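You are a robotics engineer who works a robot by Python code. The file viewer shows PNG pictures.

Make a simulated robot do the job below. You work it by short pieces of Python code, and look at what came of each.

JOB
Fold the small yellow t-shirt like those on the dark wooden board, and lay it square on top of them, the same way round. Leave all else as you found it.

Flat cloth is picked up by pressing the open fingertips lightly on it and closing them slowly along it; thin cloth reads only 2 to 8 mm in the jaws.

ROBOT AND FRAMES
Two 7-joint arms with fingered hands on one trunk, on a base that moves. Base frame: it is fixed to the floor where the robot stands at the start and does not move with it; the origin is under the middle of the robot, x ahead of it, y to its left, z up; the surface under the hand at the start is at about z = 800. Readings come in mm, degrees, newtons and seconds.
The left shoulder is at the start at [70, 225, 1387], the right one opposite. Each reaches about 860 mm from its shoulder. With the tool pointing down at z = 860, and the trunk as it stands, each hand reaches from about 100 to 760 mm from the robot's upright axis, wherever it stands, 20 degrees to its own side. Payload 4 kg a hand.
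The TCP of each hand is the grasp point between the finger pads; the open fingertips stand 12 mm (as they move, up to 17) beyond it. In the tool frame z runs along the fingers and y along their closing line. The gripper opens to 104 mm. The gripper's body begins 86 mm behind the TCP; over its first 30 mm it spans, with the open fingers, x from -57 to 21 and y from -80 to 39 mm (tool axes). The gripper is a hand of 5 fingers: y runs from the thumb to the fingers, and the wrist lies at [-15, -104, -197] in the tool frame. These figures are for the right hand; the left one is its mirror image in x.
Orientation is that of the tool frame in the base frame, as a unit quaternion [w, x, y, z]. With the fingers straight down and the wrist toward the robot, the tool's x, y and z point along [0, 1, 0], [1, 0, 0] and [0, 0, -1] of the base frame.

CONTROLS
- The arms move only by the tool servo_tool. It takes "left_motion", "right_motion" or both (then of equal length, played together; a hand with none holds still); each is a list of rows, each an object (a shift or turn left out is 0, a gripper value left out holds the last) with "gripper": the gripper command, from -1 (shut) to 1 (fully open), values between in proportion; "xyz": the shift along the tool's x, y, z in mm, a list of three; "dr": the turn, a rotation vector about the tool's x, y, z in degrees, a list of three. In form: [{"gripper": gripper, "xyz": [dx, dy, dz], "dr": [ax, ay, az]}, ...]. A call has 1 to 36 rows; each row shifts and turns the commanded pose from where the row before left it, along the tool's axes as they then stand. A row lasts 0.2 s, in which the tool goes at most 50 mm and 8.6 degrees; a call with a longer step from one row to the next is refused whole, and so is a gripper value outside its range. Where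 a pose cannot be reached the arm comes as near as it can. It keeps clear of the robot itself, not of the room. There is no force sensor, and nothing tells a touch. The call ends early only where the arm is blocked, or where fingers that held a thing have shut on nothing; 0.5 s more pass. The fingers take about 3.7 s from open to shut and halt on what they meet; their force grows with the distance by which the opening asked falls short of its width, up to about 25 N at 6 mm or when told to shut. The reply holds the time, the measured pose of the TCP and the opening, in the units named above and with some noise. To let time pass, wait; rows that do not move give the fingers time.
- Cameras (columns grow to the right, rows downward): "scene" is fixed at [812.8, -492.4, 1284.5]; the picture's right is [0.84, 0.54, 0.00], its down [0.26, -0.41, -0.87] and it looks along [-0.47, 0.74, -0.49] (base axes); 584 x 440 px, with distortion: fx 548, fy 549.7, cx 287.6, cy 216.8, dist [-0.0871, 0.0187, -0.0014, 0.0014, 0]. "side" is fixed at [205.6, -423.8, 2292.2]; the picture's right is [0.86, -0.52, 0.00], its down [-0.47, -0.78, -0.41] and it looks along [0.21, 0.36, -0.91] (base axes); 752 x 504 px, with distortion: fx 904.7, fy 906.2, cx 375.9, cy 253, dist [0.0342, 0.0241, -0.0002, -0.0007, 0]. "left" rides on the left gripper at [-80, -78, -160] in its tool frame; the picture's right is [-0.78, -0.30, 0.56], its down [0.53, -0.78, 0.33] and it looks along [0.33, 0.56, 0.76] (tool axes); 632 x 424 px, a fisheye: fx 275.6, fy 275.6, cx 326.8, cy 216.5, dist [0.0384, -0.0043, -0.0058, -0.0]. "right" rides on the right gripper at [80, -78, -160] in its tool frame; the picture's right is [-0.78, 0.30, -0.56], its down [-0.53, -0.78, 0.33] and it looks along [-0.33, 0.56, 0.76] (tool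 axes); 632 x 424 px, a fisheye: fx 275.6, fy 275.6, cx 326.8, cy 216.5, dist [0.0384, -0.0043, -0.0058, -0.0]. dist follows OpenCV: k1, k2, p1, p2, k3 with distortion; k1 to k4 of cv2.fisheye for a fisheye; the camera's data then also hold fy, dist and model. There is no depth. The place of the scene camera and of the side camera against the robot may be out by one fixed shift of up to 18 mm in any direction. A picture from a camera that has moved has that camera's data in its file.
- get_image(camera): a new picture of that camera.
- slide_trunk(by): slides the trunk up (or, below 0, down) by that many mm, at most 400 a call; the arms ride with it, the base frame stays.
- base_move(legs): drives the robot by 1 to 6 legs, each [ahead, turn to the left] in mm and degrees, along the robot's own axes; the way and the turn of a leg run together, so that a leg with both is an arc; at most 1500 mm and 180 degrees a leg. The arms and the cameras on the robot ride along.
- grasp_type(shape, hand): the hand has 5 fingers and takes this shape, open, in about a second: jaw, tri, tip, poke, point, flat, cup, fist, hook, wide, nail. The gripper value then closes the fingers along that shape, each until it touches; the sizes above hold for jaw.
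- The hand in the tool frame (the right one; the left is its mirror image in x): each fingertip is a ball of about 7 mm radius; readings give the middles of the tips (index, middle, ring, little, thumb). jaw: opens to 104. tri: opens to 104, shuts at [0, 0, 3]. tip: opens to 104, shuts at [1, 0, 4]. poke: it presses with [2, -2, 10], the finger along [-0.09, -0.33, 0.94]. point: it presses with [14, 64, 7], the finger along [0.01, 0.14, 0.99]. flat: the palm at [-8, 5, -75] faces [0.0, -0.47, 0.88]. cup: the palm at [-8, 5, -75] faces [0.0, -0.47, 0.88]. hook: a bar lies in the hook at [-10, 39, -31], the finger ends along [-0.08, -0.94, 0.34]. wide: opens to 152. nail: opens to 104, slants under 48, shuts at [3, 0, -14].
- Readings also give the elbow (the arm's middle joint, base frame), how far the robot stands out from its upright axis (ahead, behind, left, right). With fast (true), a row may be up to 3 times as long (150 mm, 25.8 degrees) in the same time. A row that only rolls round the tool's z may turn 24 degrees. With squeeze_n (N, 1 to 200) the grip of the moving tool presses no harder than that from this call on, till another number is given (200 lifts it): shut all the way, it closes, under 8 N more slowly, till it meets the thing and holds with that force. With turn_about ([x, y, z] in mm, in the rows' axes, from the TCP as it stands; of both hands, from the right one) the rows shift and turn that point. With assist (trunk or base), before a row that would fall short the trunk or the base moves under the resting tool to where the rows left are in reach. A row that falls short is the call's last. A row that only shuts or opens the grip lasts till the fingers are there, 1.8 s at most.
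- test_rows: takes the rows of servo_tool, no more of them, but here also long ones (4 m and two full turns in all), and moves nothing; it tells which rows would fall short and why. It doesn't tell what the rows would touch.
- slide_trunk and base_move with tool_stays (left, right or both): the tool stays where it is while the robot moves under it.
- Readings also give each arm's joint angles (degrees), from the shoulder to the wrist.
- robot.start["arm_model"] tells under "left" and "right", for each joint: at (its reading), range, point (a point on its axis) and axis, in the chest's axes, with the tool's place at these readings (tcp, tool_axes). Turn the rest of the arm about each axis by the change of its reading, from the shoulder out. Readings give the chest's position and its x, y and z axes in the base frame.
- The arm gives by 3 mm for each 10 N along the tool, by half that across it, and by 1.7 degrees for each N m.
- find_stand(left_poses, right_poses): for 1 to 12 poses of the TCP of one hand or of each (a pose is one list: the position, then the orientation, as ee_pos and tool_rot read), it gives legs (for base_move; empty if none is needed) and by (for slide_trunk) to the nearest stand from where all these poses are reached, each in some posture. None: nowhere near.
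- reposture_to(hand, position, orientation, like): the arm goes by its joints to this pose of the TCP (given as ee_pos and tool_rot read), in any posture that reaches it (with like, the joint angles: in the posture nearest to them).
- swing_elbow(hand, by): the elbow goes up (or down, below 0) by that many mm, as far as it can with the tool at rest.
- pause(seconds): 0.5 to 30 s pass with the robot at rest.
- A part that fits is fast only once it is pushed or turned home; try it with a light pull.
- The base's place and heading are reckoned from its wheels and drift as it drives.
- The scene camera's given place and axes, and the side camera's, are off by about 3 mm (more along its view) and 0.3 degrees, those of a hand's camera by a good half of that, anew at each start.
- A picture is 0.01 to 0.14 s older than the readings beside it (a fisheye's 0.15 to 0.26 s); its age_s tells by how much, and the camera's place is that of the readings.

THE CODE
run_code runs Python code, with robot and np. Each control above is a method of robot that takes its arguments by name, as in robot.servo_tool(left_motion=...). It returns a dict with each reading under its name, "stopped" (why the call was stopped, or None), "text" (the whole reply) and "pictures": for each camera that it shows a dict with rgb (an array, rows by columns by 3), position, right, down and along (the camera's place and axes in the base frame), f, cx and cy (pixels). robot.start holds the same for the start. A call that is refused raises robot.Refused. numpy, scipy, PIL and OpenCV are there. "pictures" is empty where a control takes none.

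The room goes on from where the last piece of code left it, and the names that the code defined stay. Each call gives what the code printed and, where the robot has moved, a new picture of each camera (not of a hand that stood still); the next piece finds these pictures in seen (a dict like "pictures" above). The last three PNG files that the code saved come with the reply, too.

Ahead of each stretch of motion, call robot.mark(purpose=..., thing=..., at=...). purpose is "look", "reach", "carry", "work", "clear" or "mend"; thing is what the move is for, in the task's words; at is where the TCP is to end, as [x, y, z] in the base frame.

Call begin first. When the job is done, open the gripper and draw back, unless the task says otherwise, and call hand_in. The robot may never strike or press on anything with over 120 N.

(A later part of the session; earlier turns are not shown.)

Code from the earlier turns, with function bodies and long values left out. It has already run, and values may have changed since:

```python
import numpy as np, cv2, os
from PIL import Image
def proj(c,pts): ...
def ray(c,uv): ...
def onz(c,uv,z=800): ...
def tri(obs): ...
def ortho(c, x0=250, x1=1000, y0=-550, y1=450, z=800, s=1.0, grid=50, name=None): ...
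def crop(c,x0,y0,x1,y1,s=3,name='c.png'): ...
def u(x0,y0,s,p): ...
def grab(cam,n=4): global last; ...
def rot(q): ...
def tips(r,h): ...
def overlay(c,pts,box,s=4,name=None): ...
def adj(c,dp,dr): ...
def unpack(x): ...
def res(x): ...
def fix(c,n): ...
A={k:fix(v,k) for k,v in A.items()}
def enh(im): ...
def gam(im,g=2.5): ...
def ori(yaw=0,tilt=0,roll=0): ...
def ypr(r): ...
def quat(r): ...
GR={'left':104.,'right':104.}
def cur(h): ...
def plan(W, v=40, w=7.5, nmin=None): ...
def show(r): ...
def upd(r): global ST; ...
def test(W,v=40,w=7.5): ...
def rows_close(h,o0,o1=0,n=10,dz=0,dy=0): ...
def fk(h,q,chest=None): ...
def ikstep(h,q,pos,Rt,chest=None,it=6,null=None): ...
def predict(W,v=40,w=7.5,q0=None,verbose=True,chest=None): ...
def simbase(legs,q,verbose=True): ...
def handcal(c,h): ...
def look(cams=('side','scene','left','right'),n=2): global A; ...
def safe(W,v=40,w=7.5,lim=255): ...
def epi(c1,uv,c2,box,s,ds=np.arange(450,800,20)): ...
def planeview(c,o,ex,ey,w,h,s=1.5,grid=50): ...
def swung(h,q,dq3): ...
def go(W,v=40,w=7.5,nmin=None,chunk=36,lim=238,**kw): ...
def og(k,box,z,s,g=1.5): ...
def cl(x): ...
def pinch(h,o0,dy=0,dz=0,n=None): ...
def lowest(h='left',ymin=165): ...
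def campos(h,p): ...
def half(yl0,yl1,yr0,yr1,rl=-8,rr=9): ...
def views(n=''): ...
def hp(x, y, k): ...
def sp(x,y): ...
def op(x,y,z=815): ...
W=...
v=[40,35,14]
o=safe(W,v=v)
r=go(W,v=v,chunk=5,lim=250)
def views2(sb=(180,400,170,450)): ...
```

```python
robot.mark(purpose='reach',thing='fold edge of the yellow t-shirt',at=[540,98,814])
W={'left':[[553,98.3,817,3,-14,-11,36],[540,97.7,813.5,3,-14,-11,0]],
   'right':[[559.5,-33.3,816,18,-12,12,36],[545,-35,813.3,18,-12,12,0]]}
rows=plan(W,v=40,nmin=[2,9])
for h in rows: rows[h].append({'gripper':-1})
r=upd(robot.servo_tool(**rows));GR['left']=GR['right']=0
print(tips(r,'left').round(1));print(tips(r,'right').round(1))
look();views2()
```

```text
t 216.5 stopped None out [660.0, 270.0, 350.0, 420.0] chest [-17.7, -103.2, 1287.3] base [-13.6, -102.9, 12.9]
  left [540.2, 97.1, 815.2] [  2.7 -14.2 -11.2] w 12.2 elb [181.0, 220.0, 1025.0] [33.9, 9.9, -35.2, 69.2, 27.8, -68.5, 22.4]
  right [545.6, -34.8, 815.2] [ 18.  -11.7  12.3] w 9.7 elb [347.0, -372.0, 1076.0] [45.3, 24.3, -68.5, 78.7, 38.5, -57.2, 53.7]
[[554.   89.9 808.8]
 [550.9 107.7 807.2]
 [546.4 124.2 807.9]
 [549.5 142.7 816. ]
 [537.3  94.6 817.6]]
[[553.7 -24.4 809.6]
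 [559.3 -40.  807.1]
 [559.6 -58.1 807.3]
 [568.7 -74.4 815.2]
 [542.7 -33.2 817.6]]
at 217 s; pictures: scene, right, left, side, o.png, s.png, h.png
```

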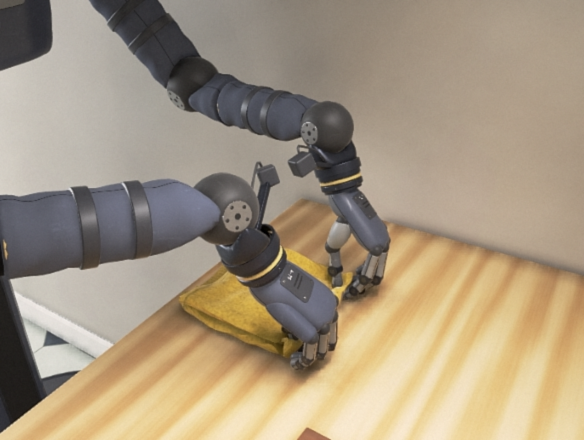

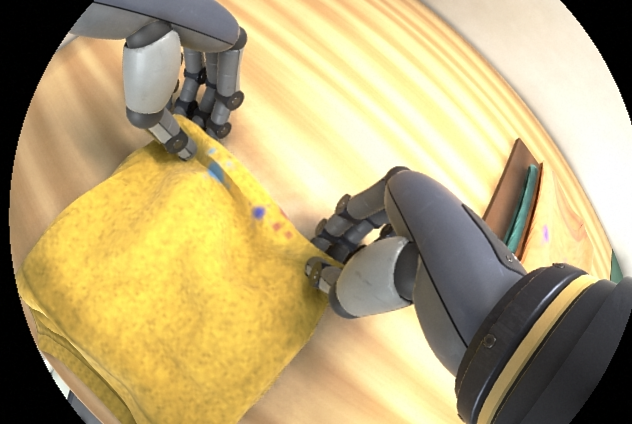

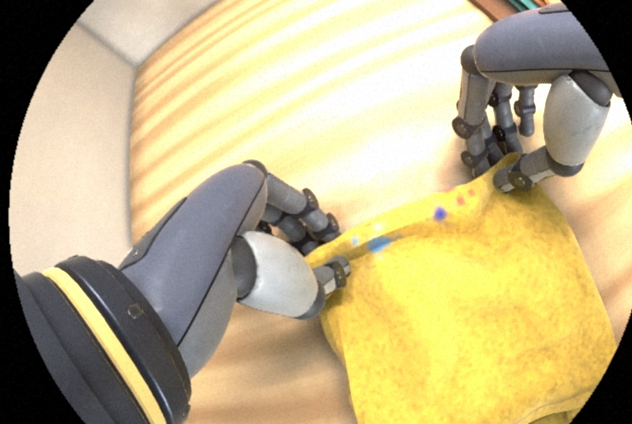

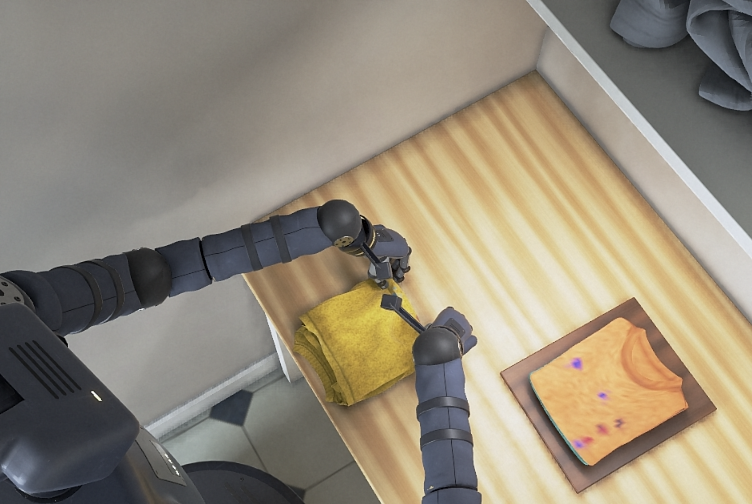

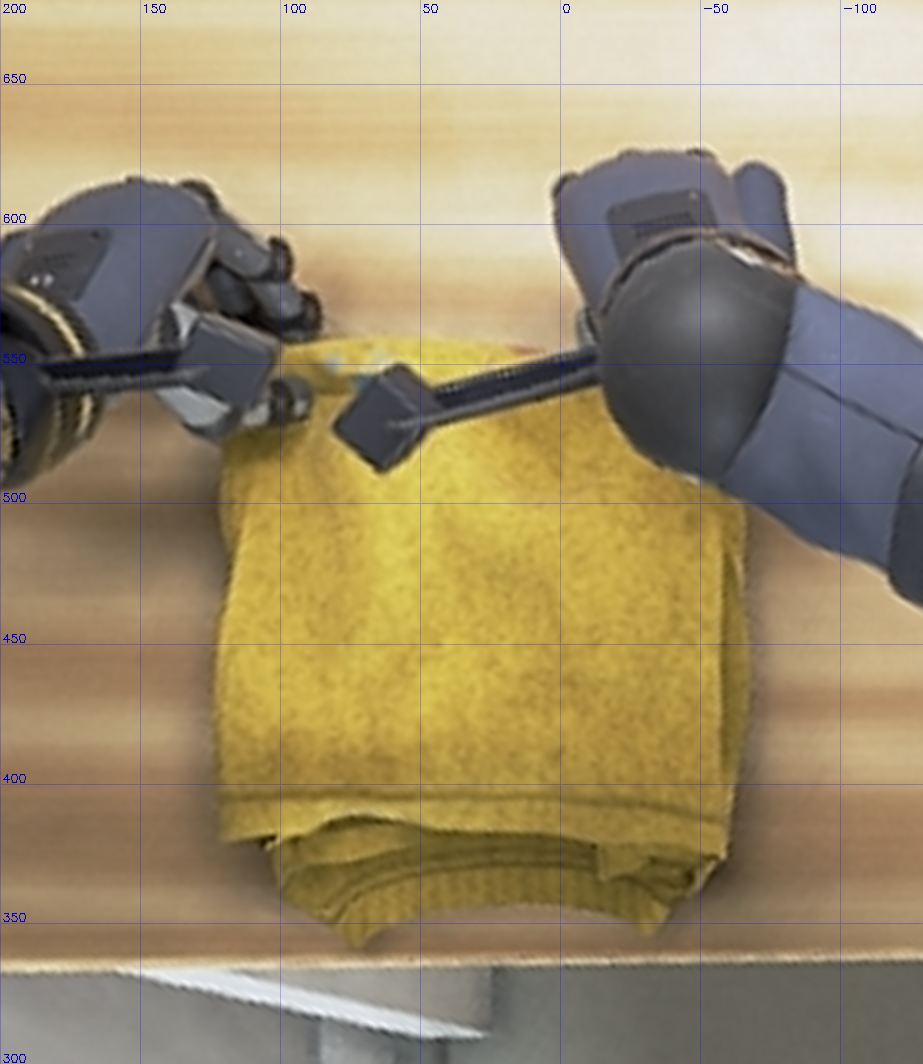

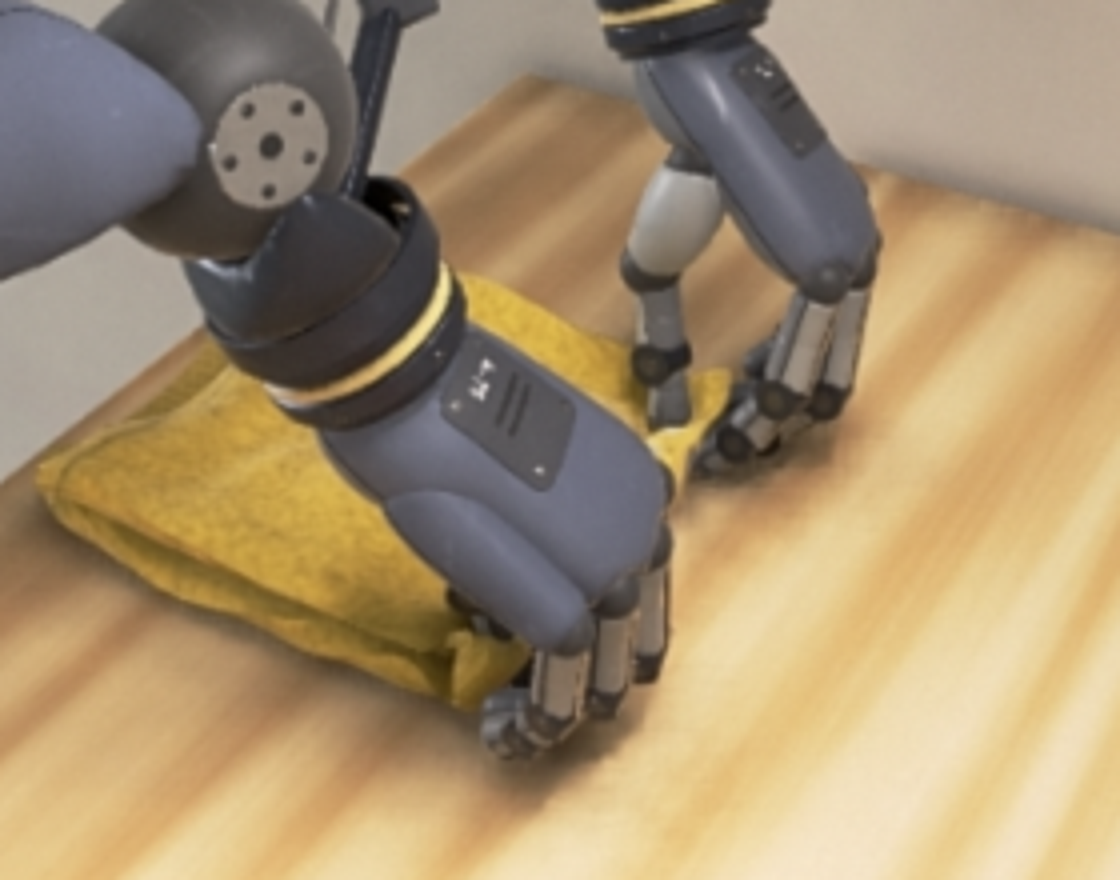

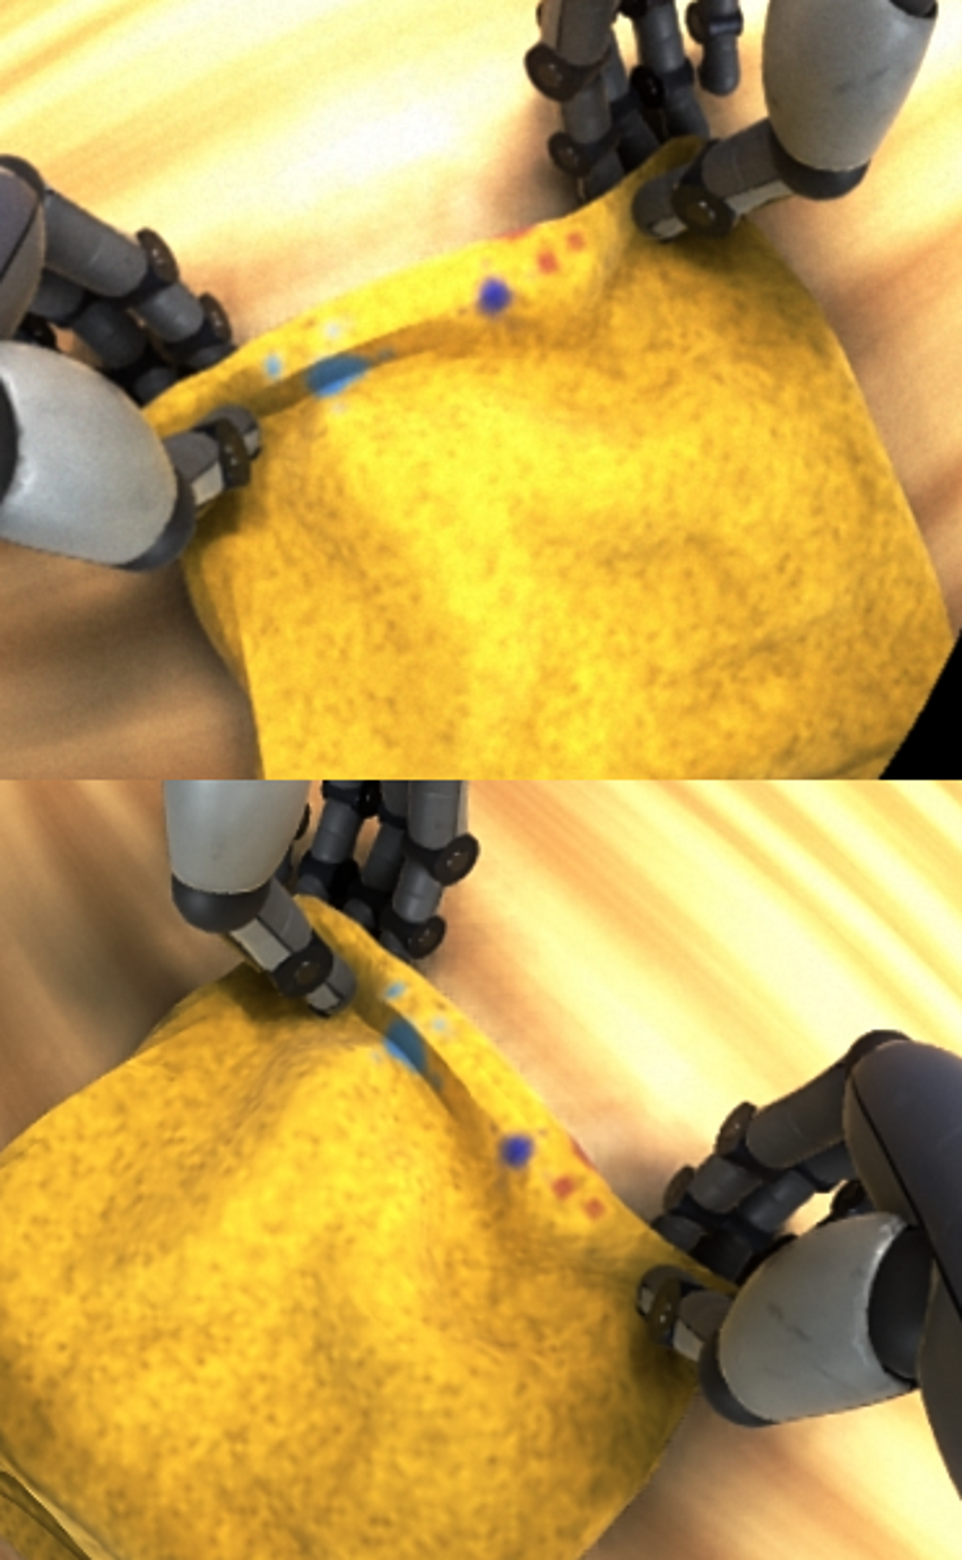

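```python
L=[[532,97,870,3,-8,-11,0],[535,97,960,1,8,-11,0],[565,97,1040,0,22,-11,0],[600,97,1088,0,28,-11,0]]
Rr=[[537,-36,870,16,-7,12,0],[539,-37,960,12,8,12,0],[568,-38,1040,9,22,12,0],[603,-38,1088,8,28,12,0]]
o=predict({'left':L,'right':Rr},v=25);print(o['left']['E'].round());print(o['left']['Q'][:,5].round(),o['right']['Q'][:,5].round())
print([np.linalg.norm(campos('left',l)-campos('right',r_)).round() for l,r_ in zip(L,Rr)])
robot.mark(purpose='carry',thing='folded yellow t-shirt',at=[600,97,1088])
r=go({'left':L[:2],'right':Rr[:2]},v=[18,25],chunk=4,lim=245)
look();views2((100,400,150,450))
```

```text
left n 12 elbow y 229.0 264.0 zmin 1017.0 end [ 180.  258. 1041.] q [ 36.  16. -29. 104.  19. -62.  27.] margin [ 94.  35. 112.  37. 137.  42. 143.] err 0.0
right n 12 elbow y -419.0 -383.0 zmin 1080.0 end [ 369. -412. 1126.] q [ 54.  33. -62. 113.   6. -74.  74.] margin [112.  49.  79.  29. 128.  40.  96.] err 0.0
[[ 171.  229. 1022.]
 [ 163.  236. 1019.]
 [ 157.  242. 1018.]
 [ 150.  249. 1017.]
 [ 144.  255. 1017.]
 [ 140.  260. 1017.]
 [ 139.  263. 1018.]
 [ 142.  264. 1020.]
 [ 147.  264. 1023.]
 [ 156.  263. 1027.]
 [ 167.  261. 1033.]
 [ 180.  258. 1041.]]
[-71. -72. -73. -73. -72. -70. -69. -67. -65. -64. -63. -62.] [-60. -63. -65. -67. -69. -71. -73. -74. -75. -75. -75. -74.]
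[np.float64(56.0), np.float64(61.0), np.float64(64.0), np.float64(63.0)]
t 218.1 stopped None out [640.0, 270.0, 370.0, 450.0] chest [-17.5, -103.0, 1286.1] base [-13.6, -102.9, 12.9]
  left [531.0, 97.4, 883.5] [  3.3  -5.9 -11.1] w 5.5 elb [156.0, 241.0, 1016.0] [30.2, 14.4, -33.6, 88.1, 24.5, -73.3, 27.7]
  right [536.5, -36.3, 883.5] [15.3 -5.1 12. ] w 7.8 elb [349.0, -400.0, 1087.0] [46.3, 29.5, -67.2, 95.1, 31.0, -65.0, 64.4]
t 220.0 stopped None out [630.0, 270.0, 390.0, 460.0] chest [-17.0, -102.8, 1287.0] base [-13.6, -102.9, 12.9]
  left [533.7, 97.2, 958.0] [  1.1   7.9 -11.3] w 6.3 elb [138.0, 258.9, 1014.0] [27.7, 18.1, -31.5, 102.7, 21.8, -70.4, 28.3]
  right [537.8, -36.7, 958.4] [11.9  7.7 11.7] w 7.0 elb [348.0, -416.0, 1096.0] [46.7, 32.6, -65.7, 109.2, 17.8, -72.0, 73.5]
at 220 s; pictures: scene, right, left, side, o.png, s.png, h.png
```

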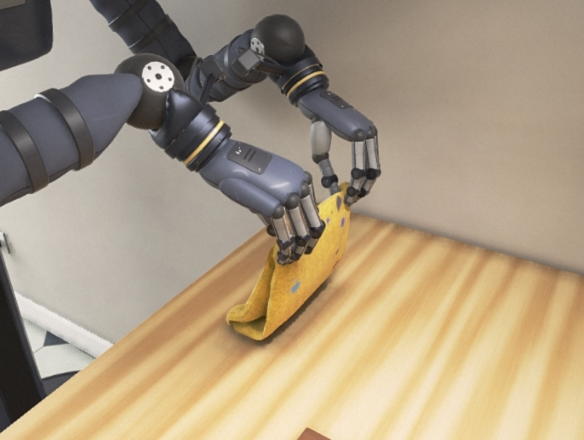

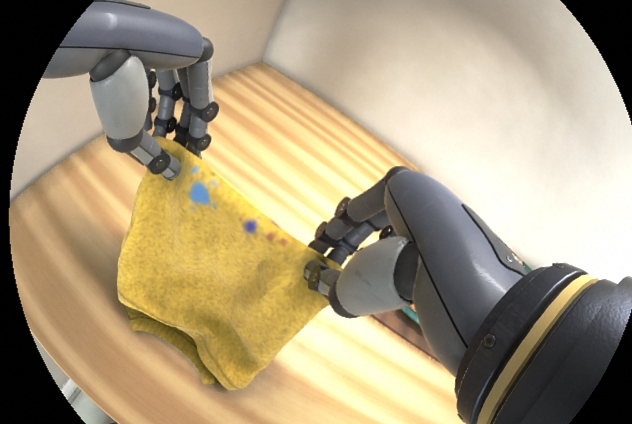

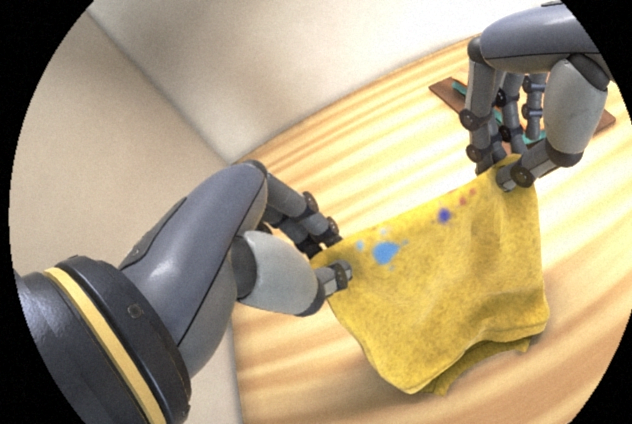

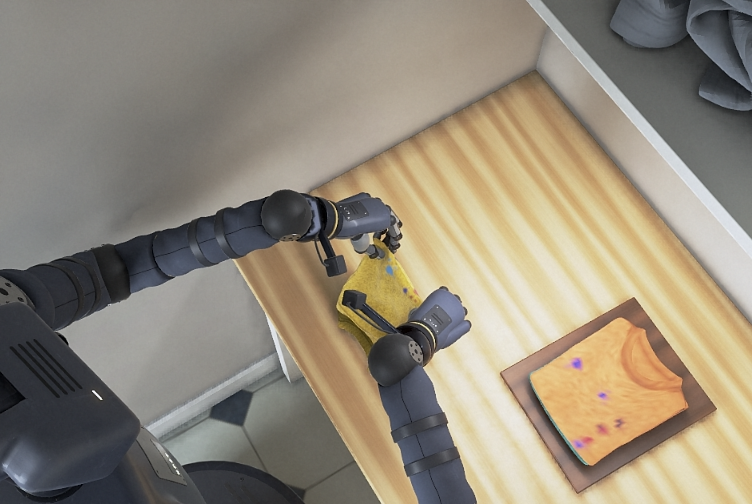

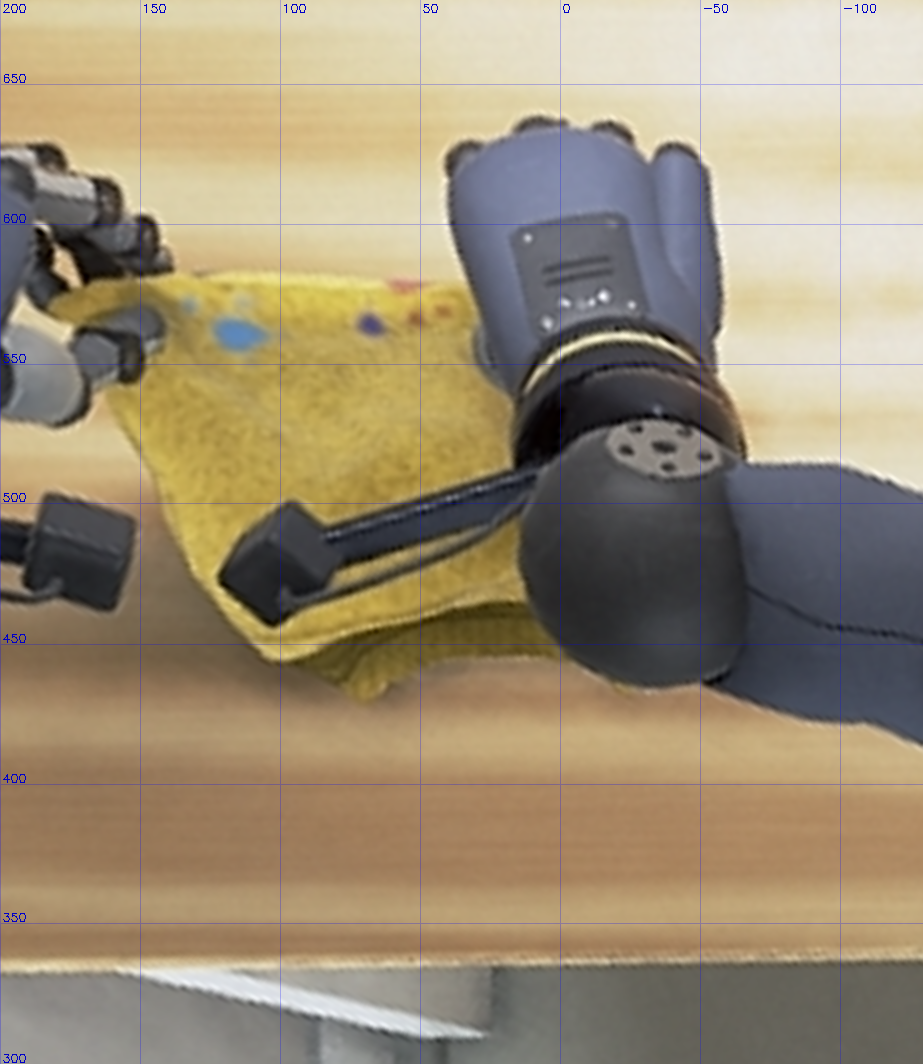

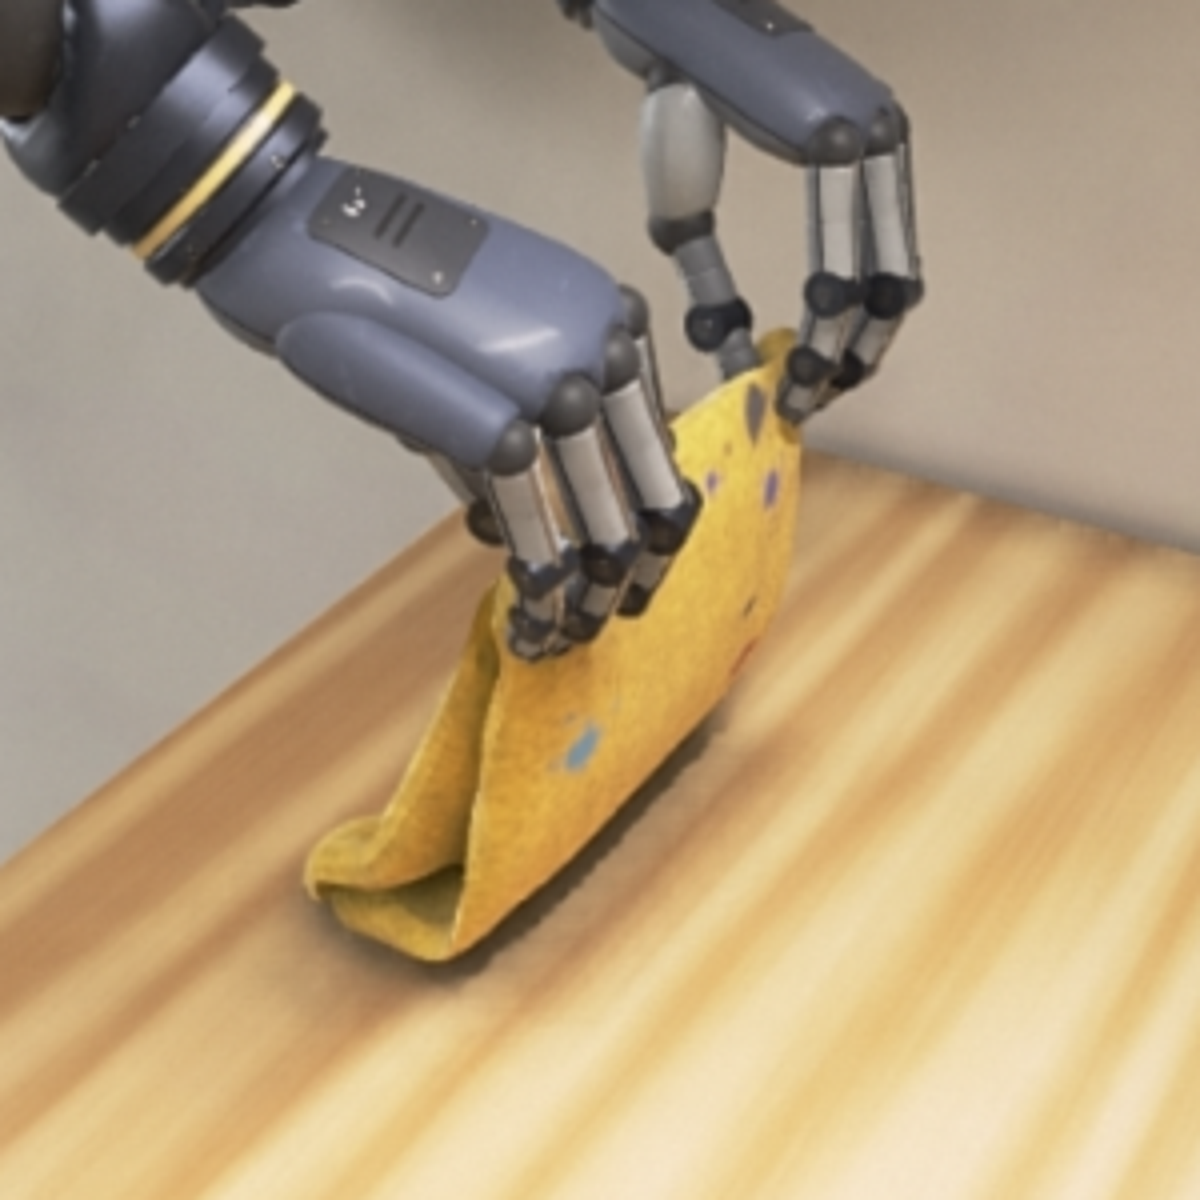

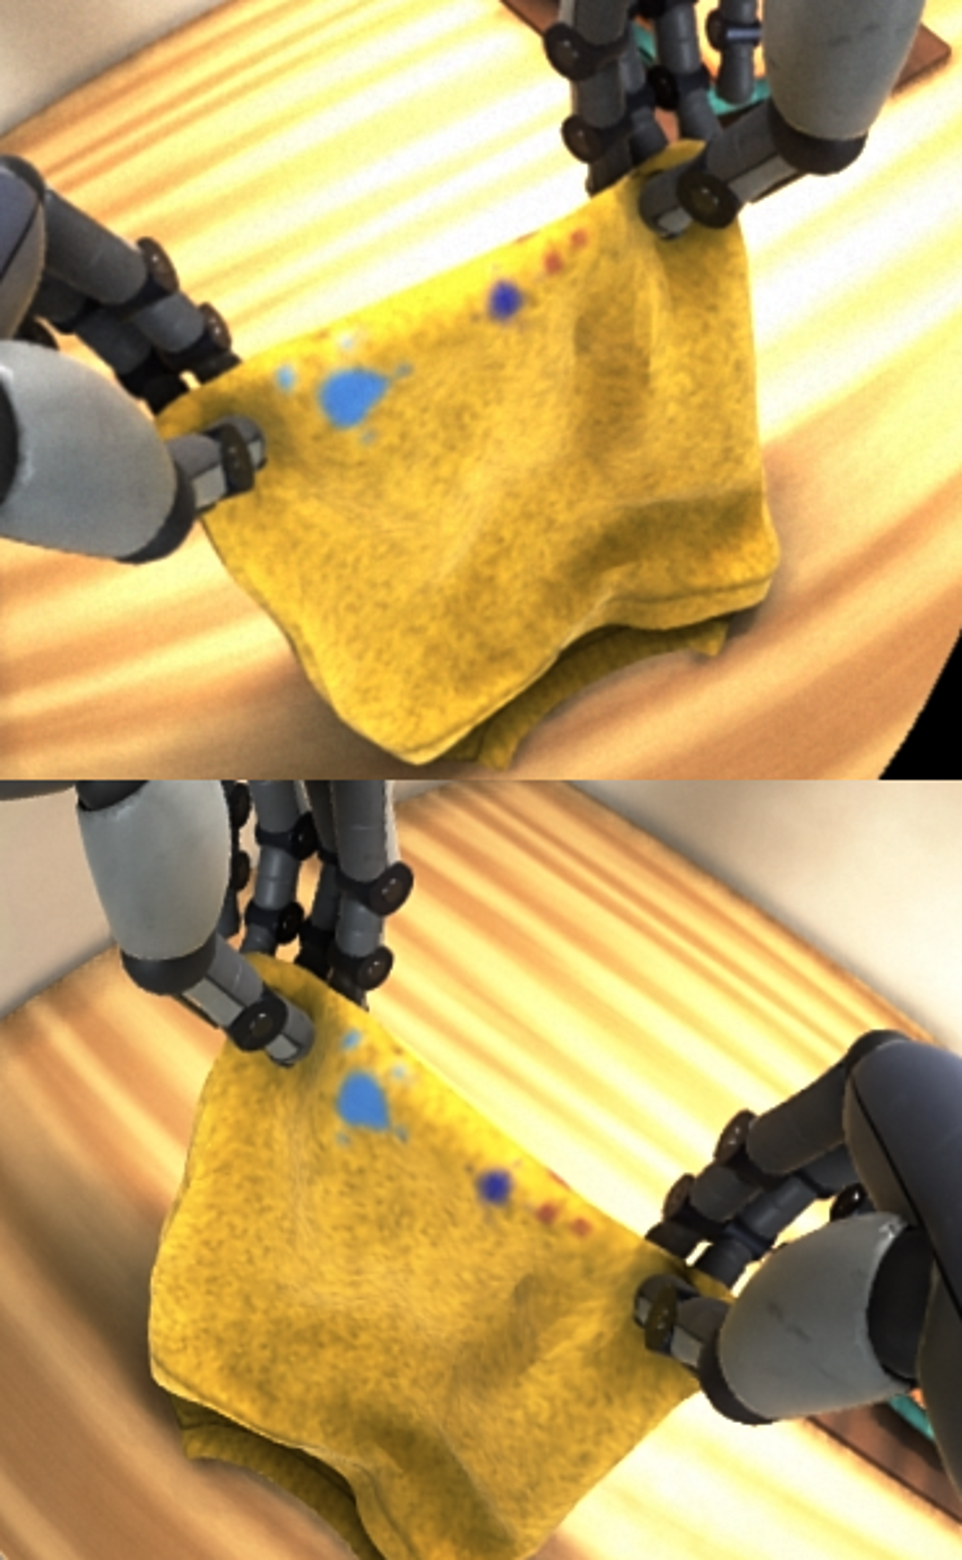

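```python
robot.mark(purpose='carry',thing='folded yellow t-shirt',at=[534,97,1093])
r=upd(robot.slide_trunk(by=135))
look();views2((60,380,150,450))
```

```text
t 222.4 stopped None out [630.0, 270.0, 390.0, 460.0] chest [-16.6, -102.8, 1422.0] base [-13.6, -102.9, 12.9]
  left [534.0, 96.8, 1092.3] [  0.9   7.9 -11.3] w 6.3 elb [138.0, 261.0, 1151.0] [28.0, 18.6, -32.1, 102.6, 22.0, -70.1, 29.0]
  right [538.3, -36.8, 1092.3] [11.9  7.7 11.7] w 7.0 elb [348.0, -416.0, 1231.0] [46.7, 32.6, -65.8, 109.2, 17.8, -71.8, 73.5]
at 223 s; pictures: scene, right, left, side, o.png, s.png, h.png
```

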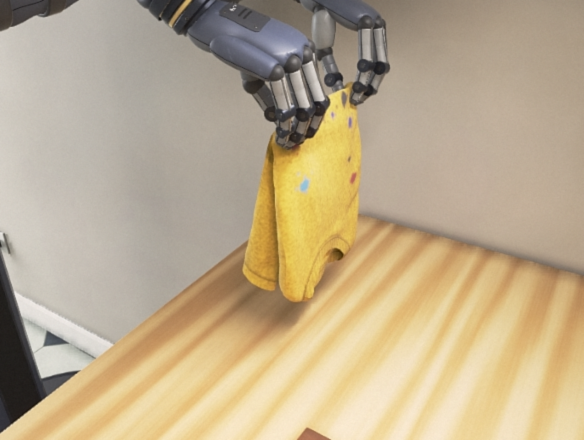

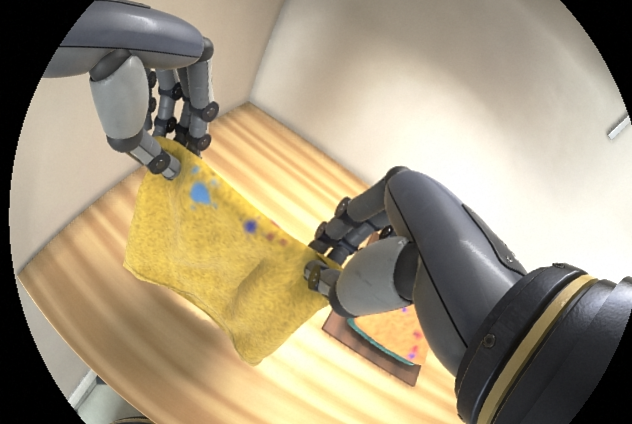

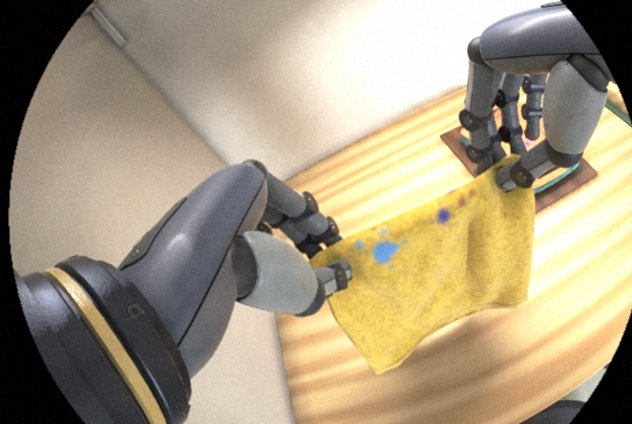

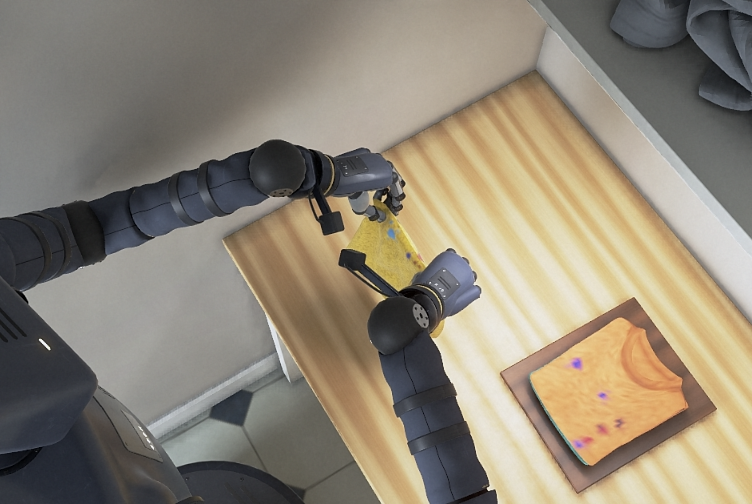

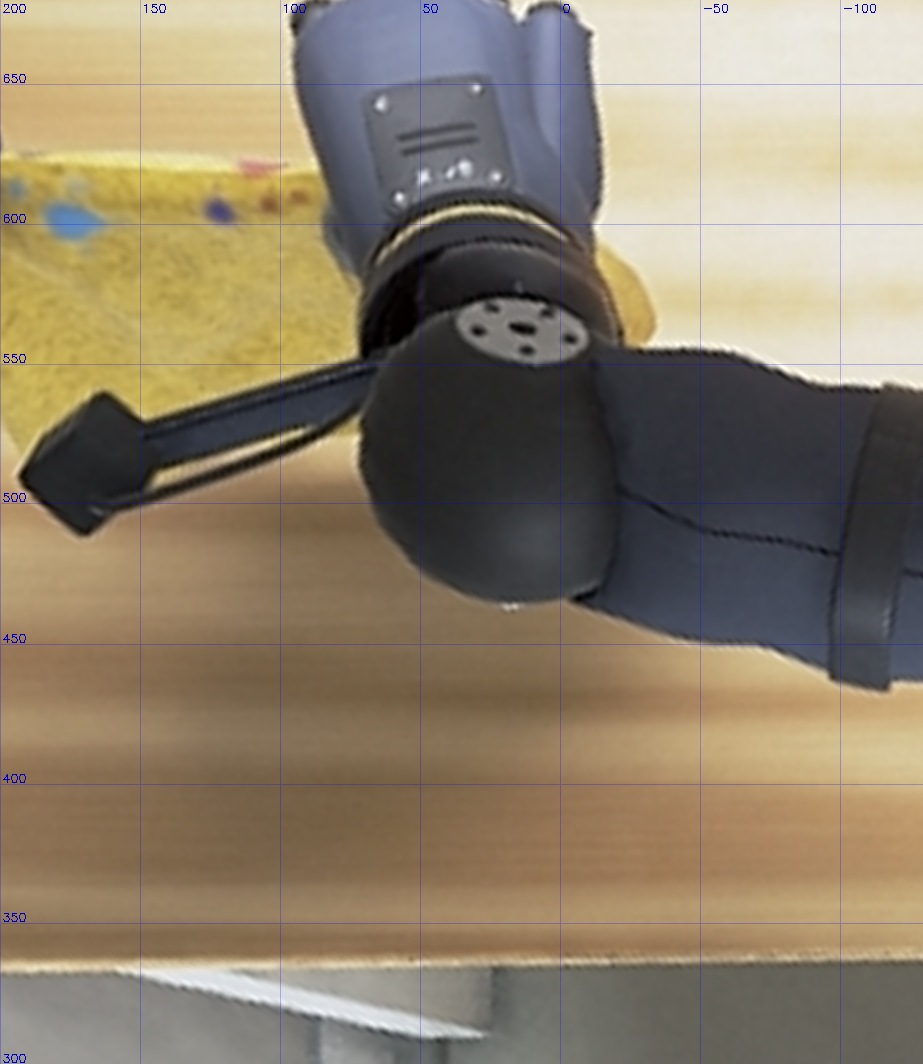

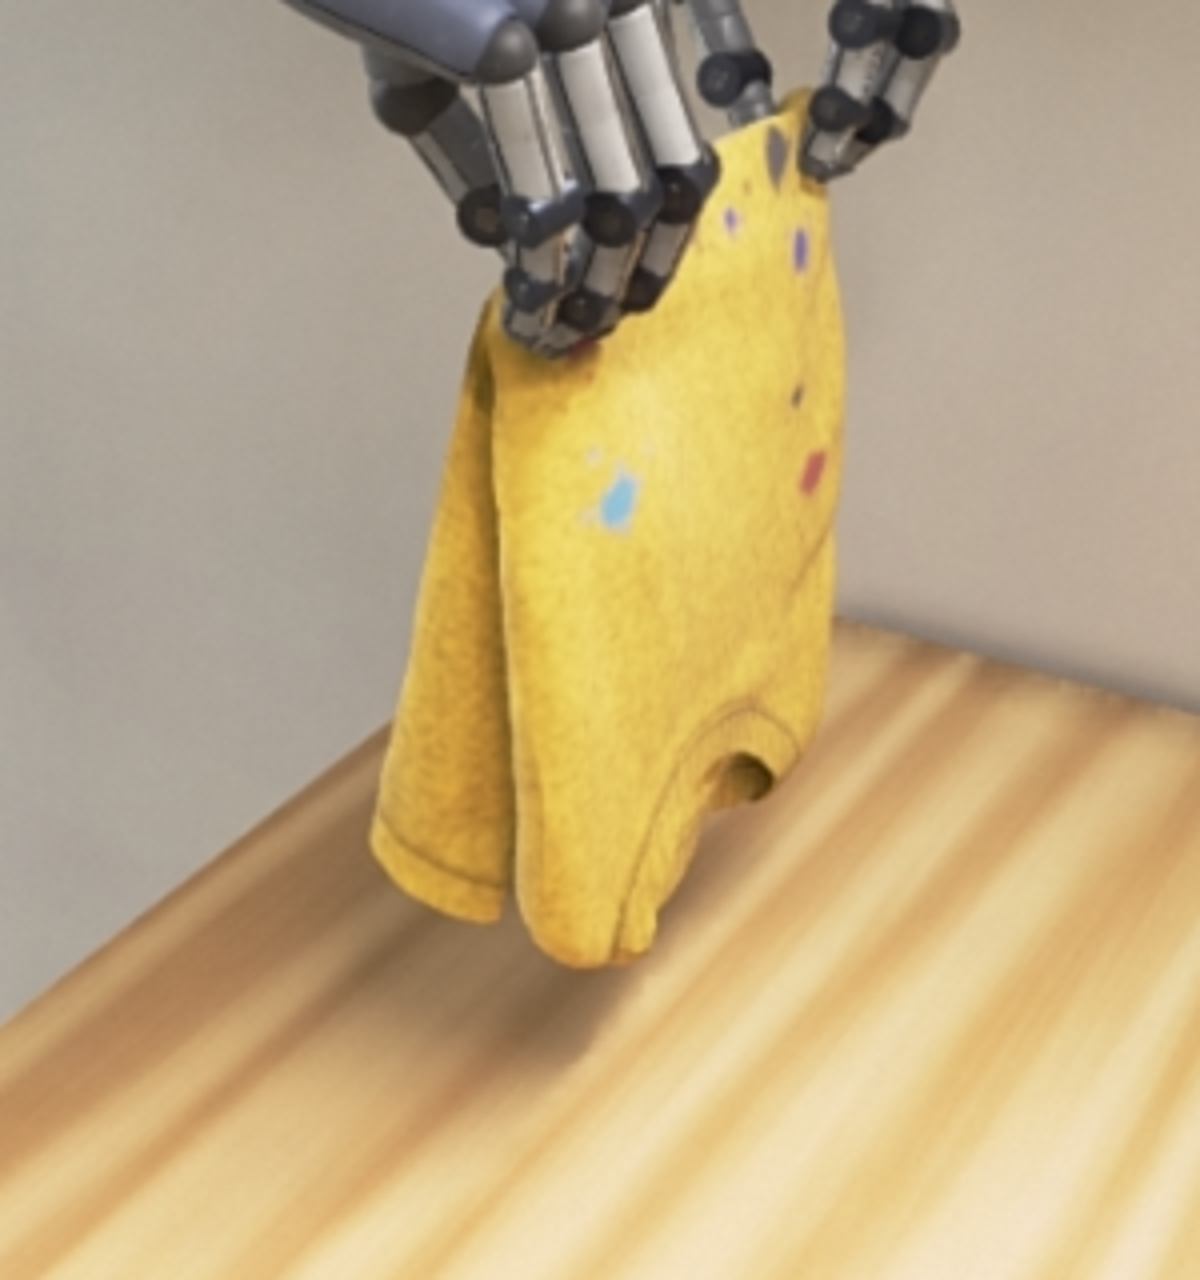

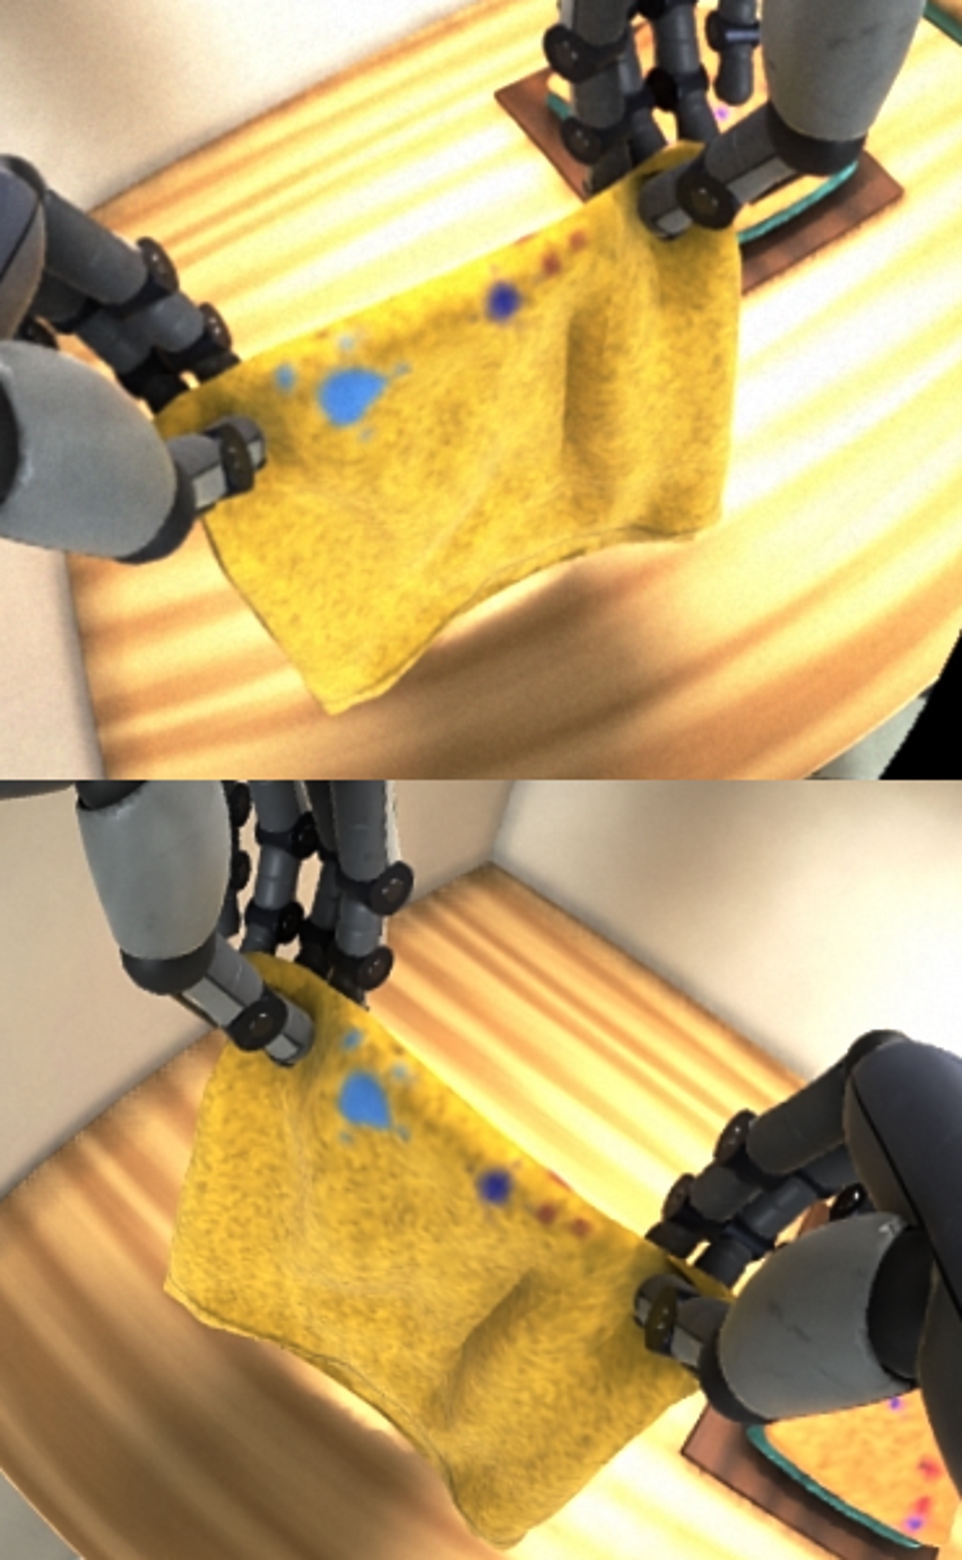

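```python
def sp2(x,y,sb=(60,380,150,450)): return (sb[2]+x/4,sb[0]+y/4)
print('hem R',tri([(A['scene'],sp2(497,918)),(A['left'],hp(718,525,'left')),(A['right'],hp(505,1548,'right'))]))
print('hem L',tri([(A['left'],hp(333,713,'left')),(A['right'],hp(165,1288,'right'))]))
def ony(c,uv,y):
    d=ray(c,uv)[0];t=(y-c['position'][1])/d[1];return (c['position']+t*d).round()
for nm,uv,y in [('hem R a',(497,918),-55),('hem R b',(372,845),-20),('sh R',(560,963),-55),('sh R2',(600,967),-45),('collar R',(650,950),-25),('collar L',(770,790),75),('sh L',(820,735),105),('neck',(745,755),25),('blue',(620,500),-25),('red',(813,472),70)]:
    print(nm,ony(A['scene'],sp2(*uv),y))
Image.fromarray(crop(A['scene'],230,190,380,320,8,None)).save('s.png')
Image.fromarray(crop(A['side'],320,170,480,360,6,None)).save('o.png')
```

```text
hem R (array([498.5, -58.1, 887.9]), [26.2, 15.9, 10.3])
hem L (array([474.9, 127. , 943.1]), [0.6, 0.6])
hem R a [528. -55. 898.]
hem R b [456. -20. 876.]
sh R [550. -55. 890.]
sh R2 [557. -45. 885.]
collar R [563. -25. 881.]
collar L [552.  75. 878.]
sh L [556. 105. 885.]
neck [566.  25. 924.]
blue [ 550.  -25. 1026.]
red [ 562.   70. 1000.]
at 223 s; pictures: s.png, o.png
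```

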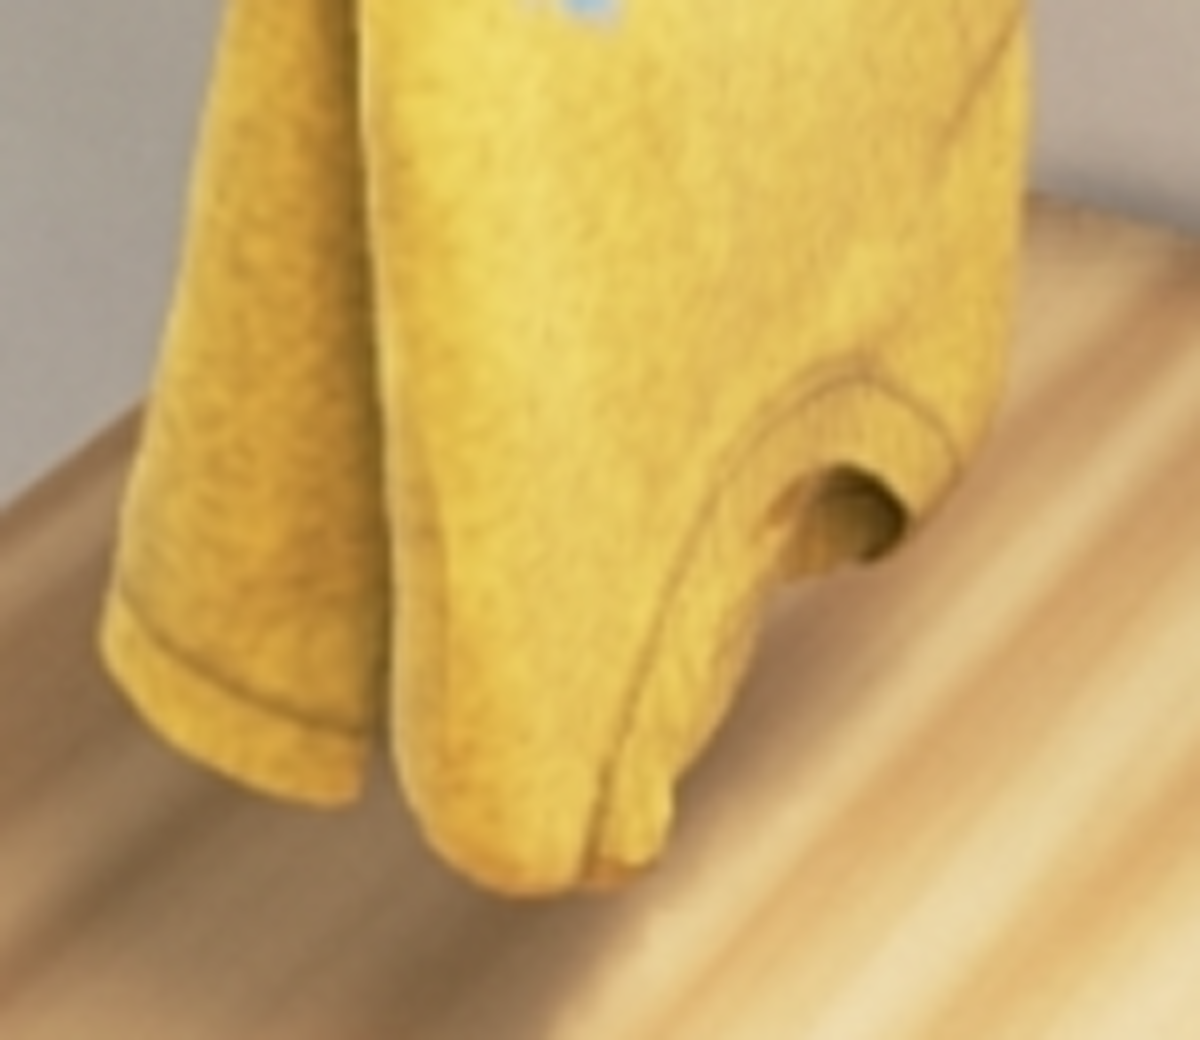

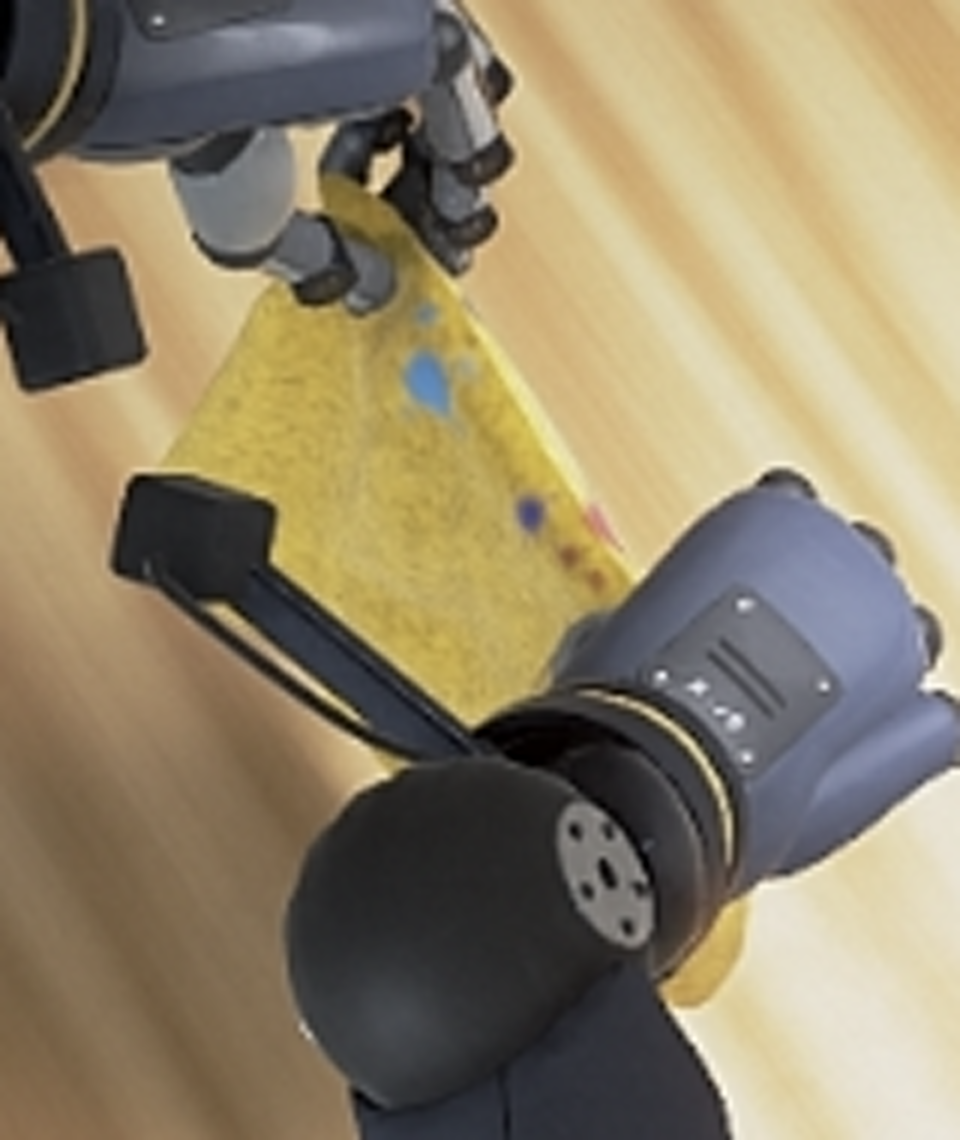

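```python
robot.mark(purpose='carry',thing='folded yellow t-shirt',at=[735,-152,1092])
r=upd(robot.base_move(legs=[[172,-25]]))
look();views2((20,400,200,584))
Image.fromarray(og('side',(500,1000,-480,20),850,2.0,1.0)).save('o.png')
```

```text
t 225.3 stopped None out [630.0, 270.0, 390.0, 460.0] chest [154.7, -100.6, 1422.0] base [154.5, -98.8, -12.5]
  left [737.9, -156.5, 1093.7] [-24.4   7.9 -11.3] w 6.4 elb [452.0, 162.0, 1151.0] [28.0, 18.6, -32.1, 102.7, 22.1, -70.3, 29.0]
  right [684.3, -279.6, 1093.4] [-13.5   7.7  11.6] w 6.9 elb [349.0, -540.0, 1231.0] [46.7, 32.6, -65.6, 109.2, 17.9, -71.9, 73.4]
at 228 s; pictures: scene, right, left, side, s.png, h.png, o.png
```

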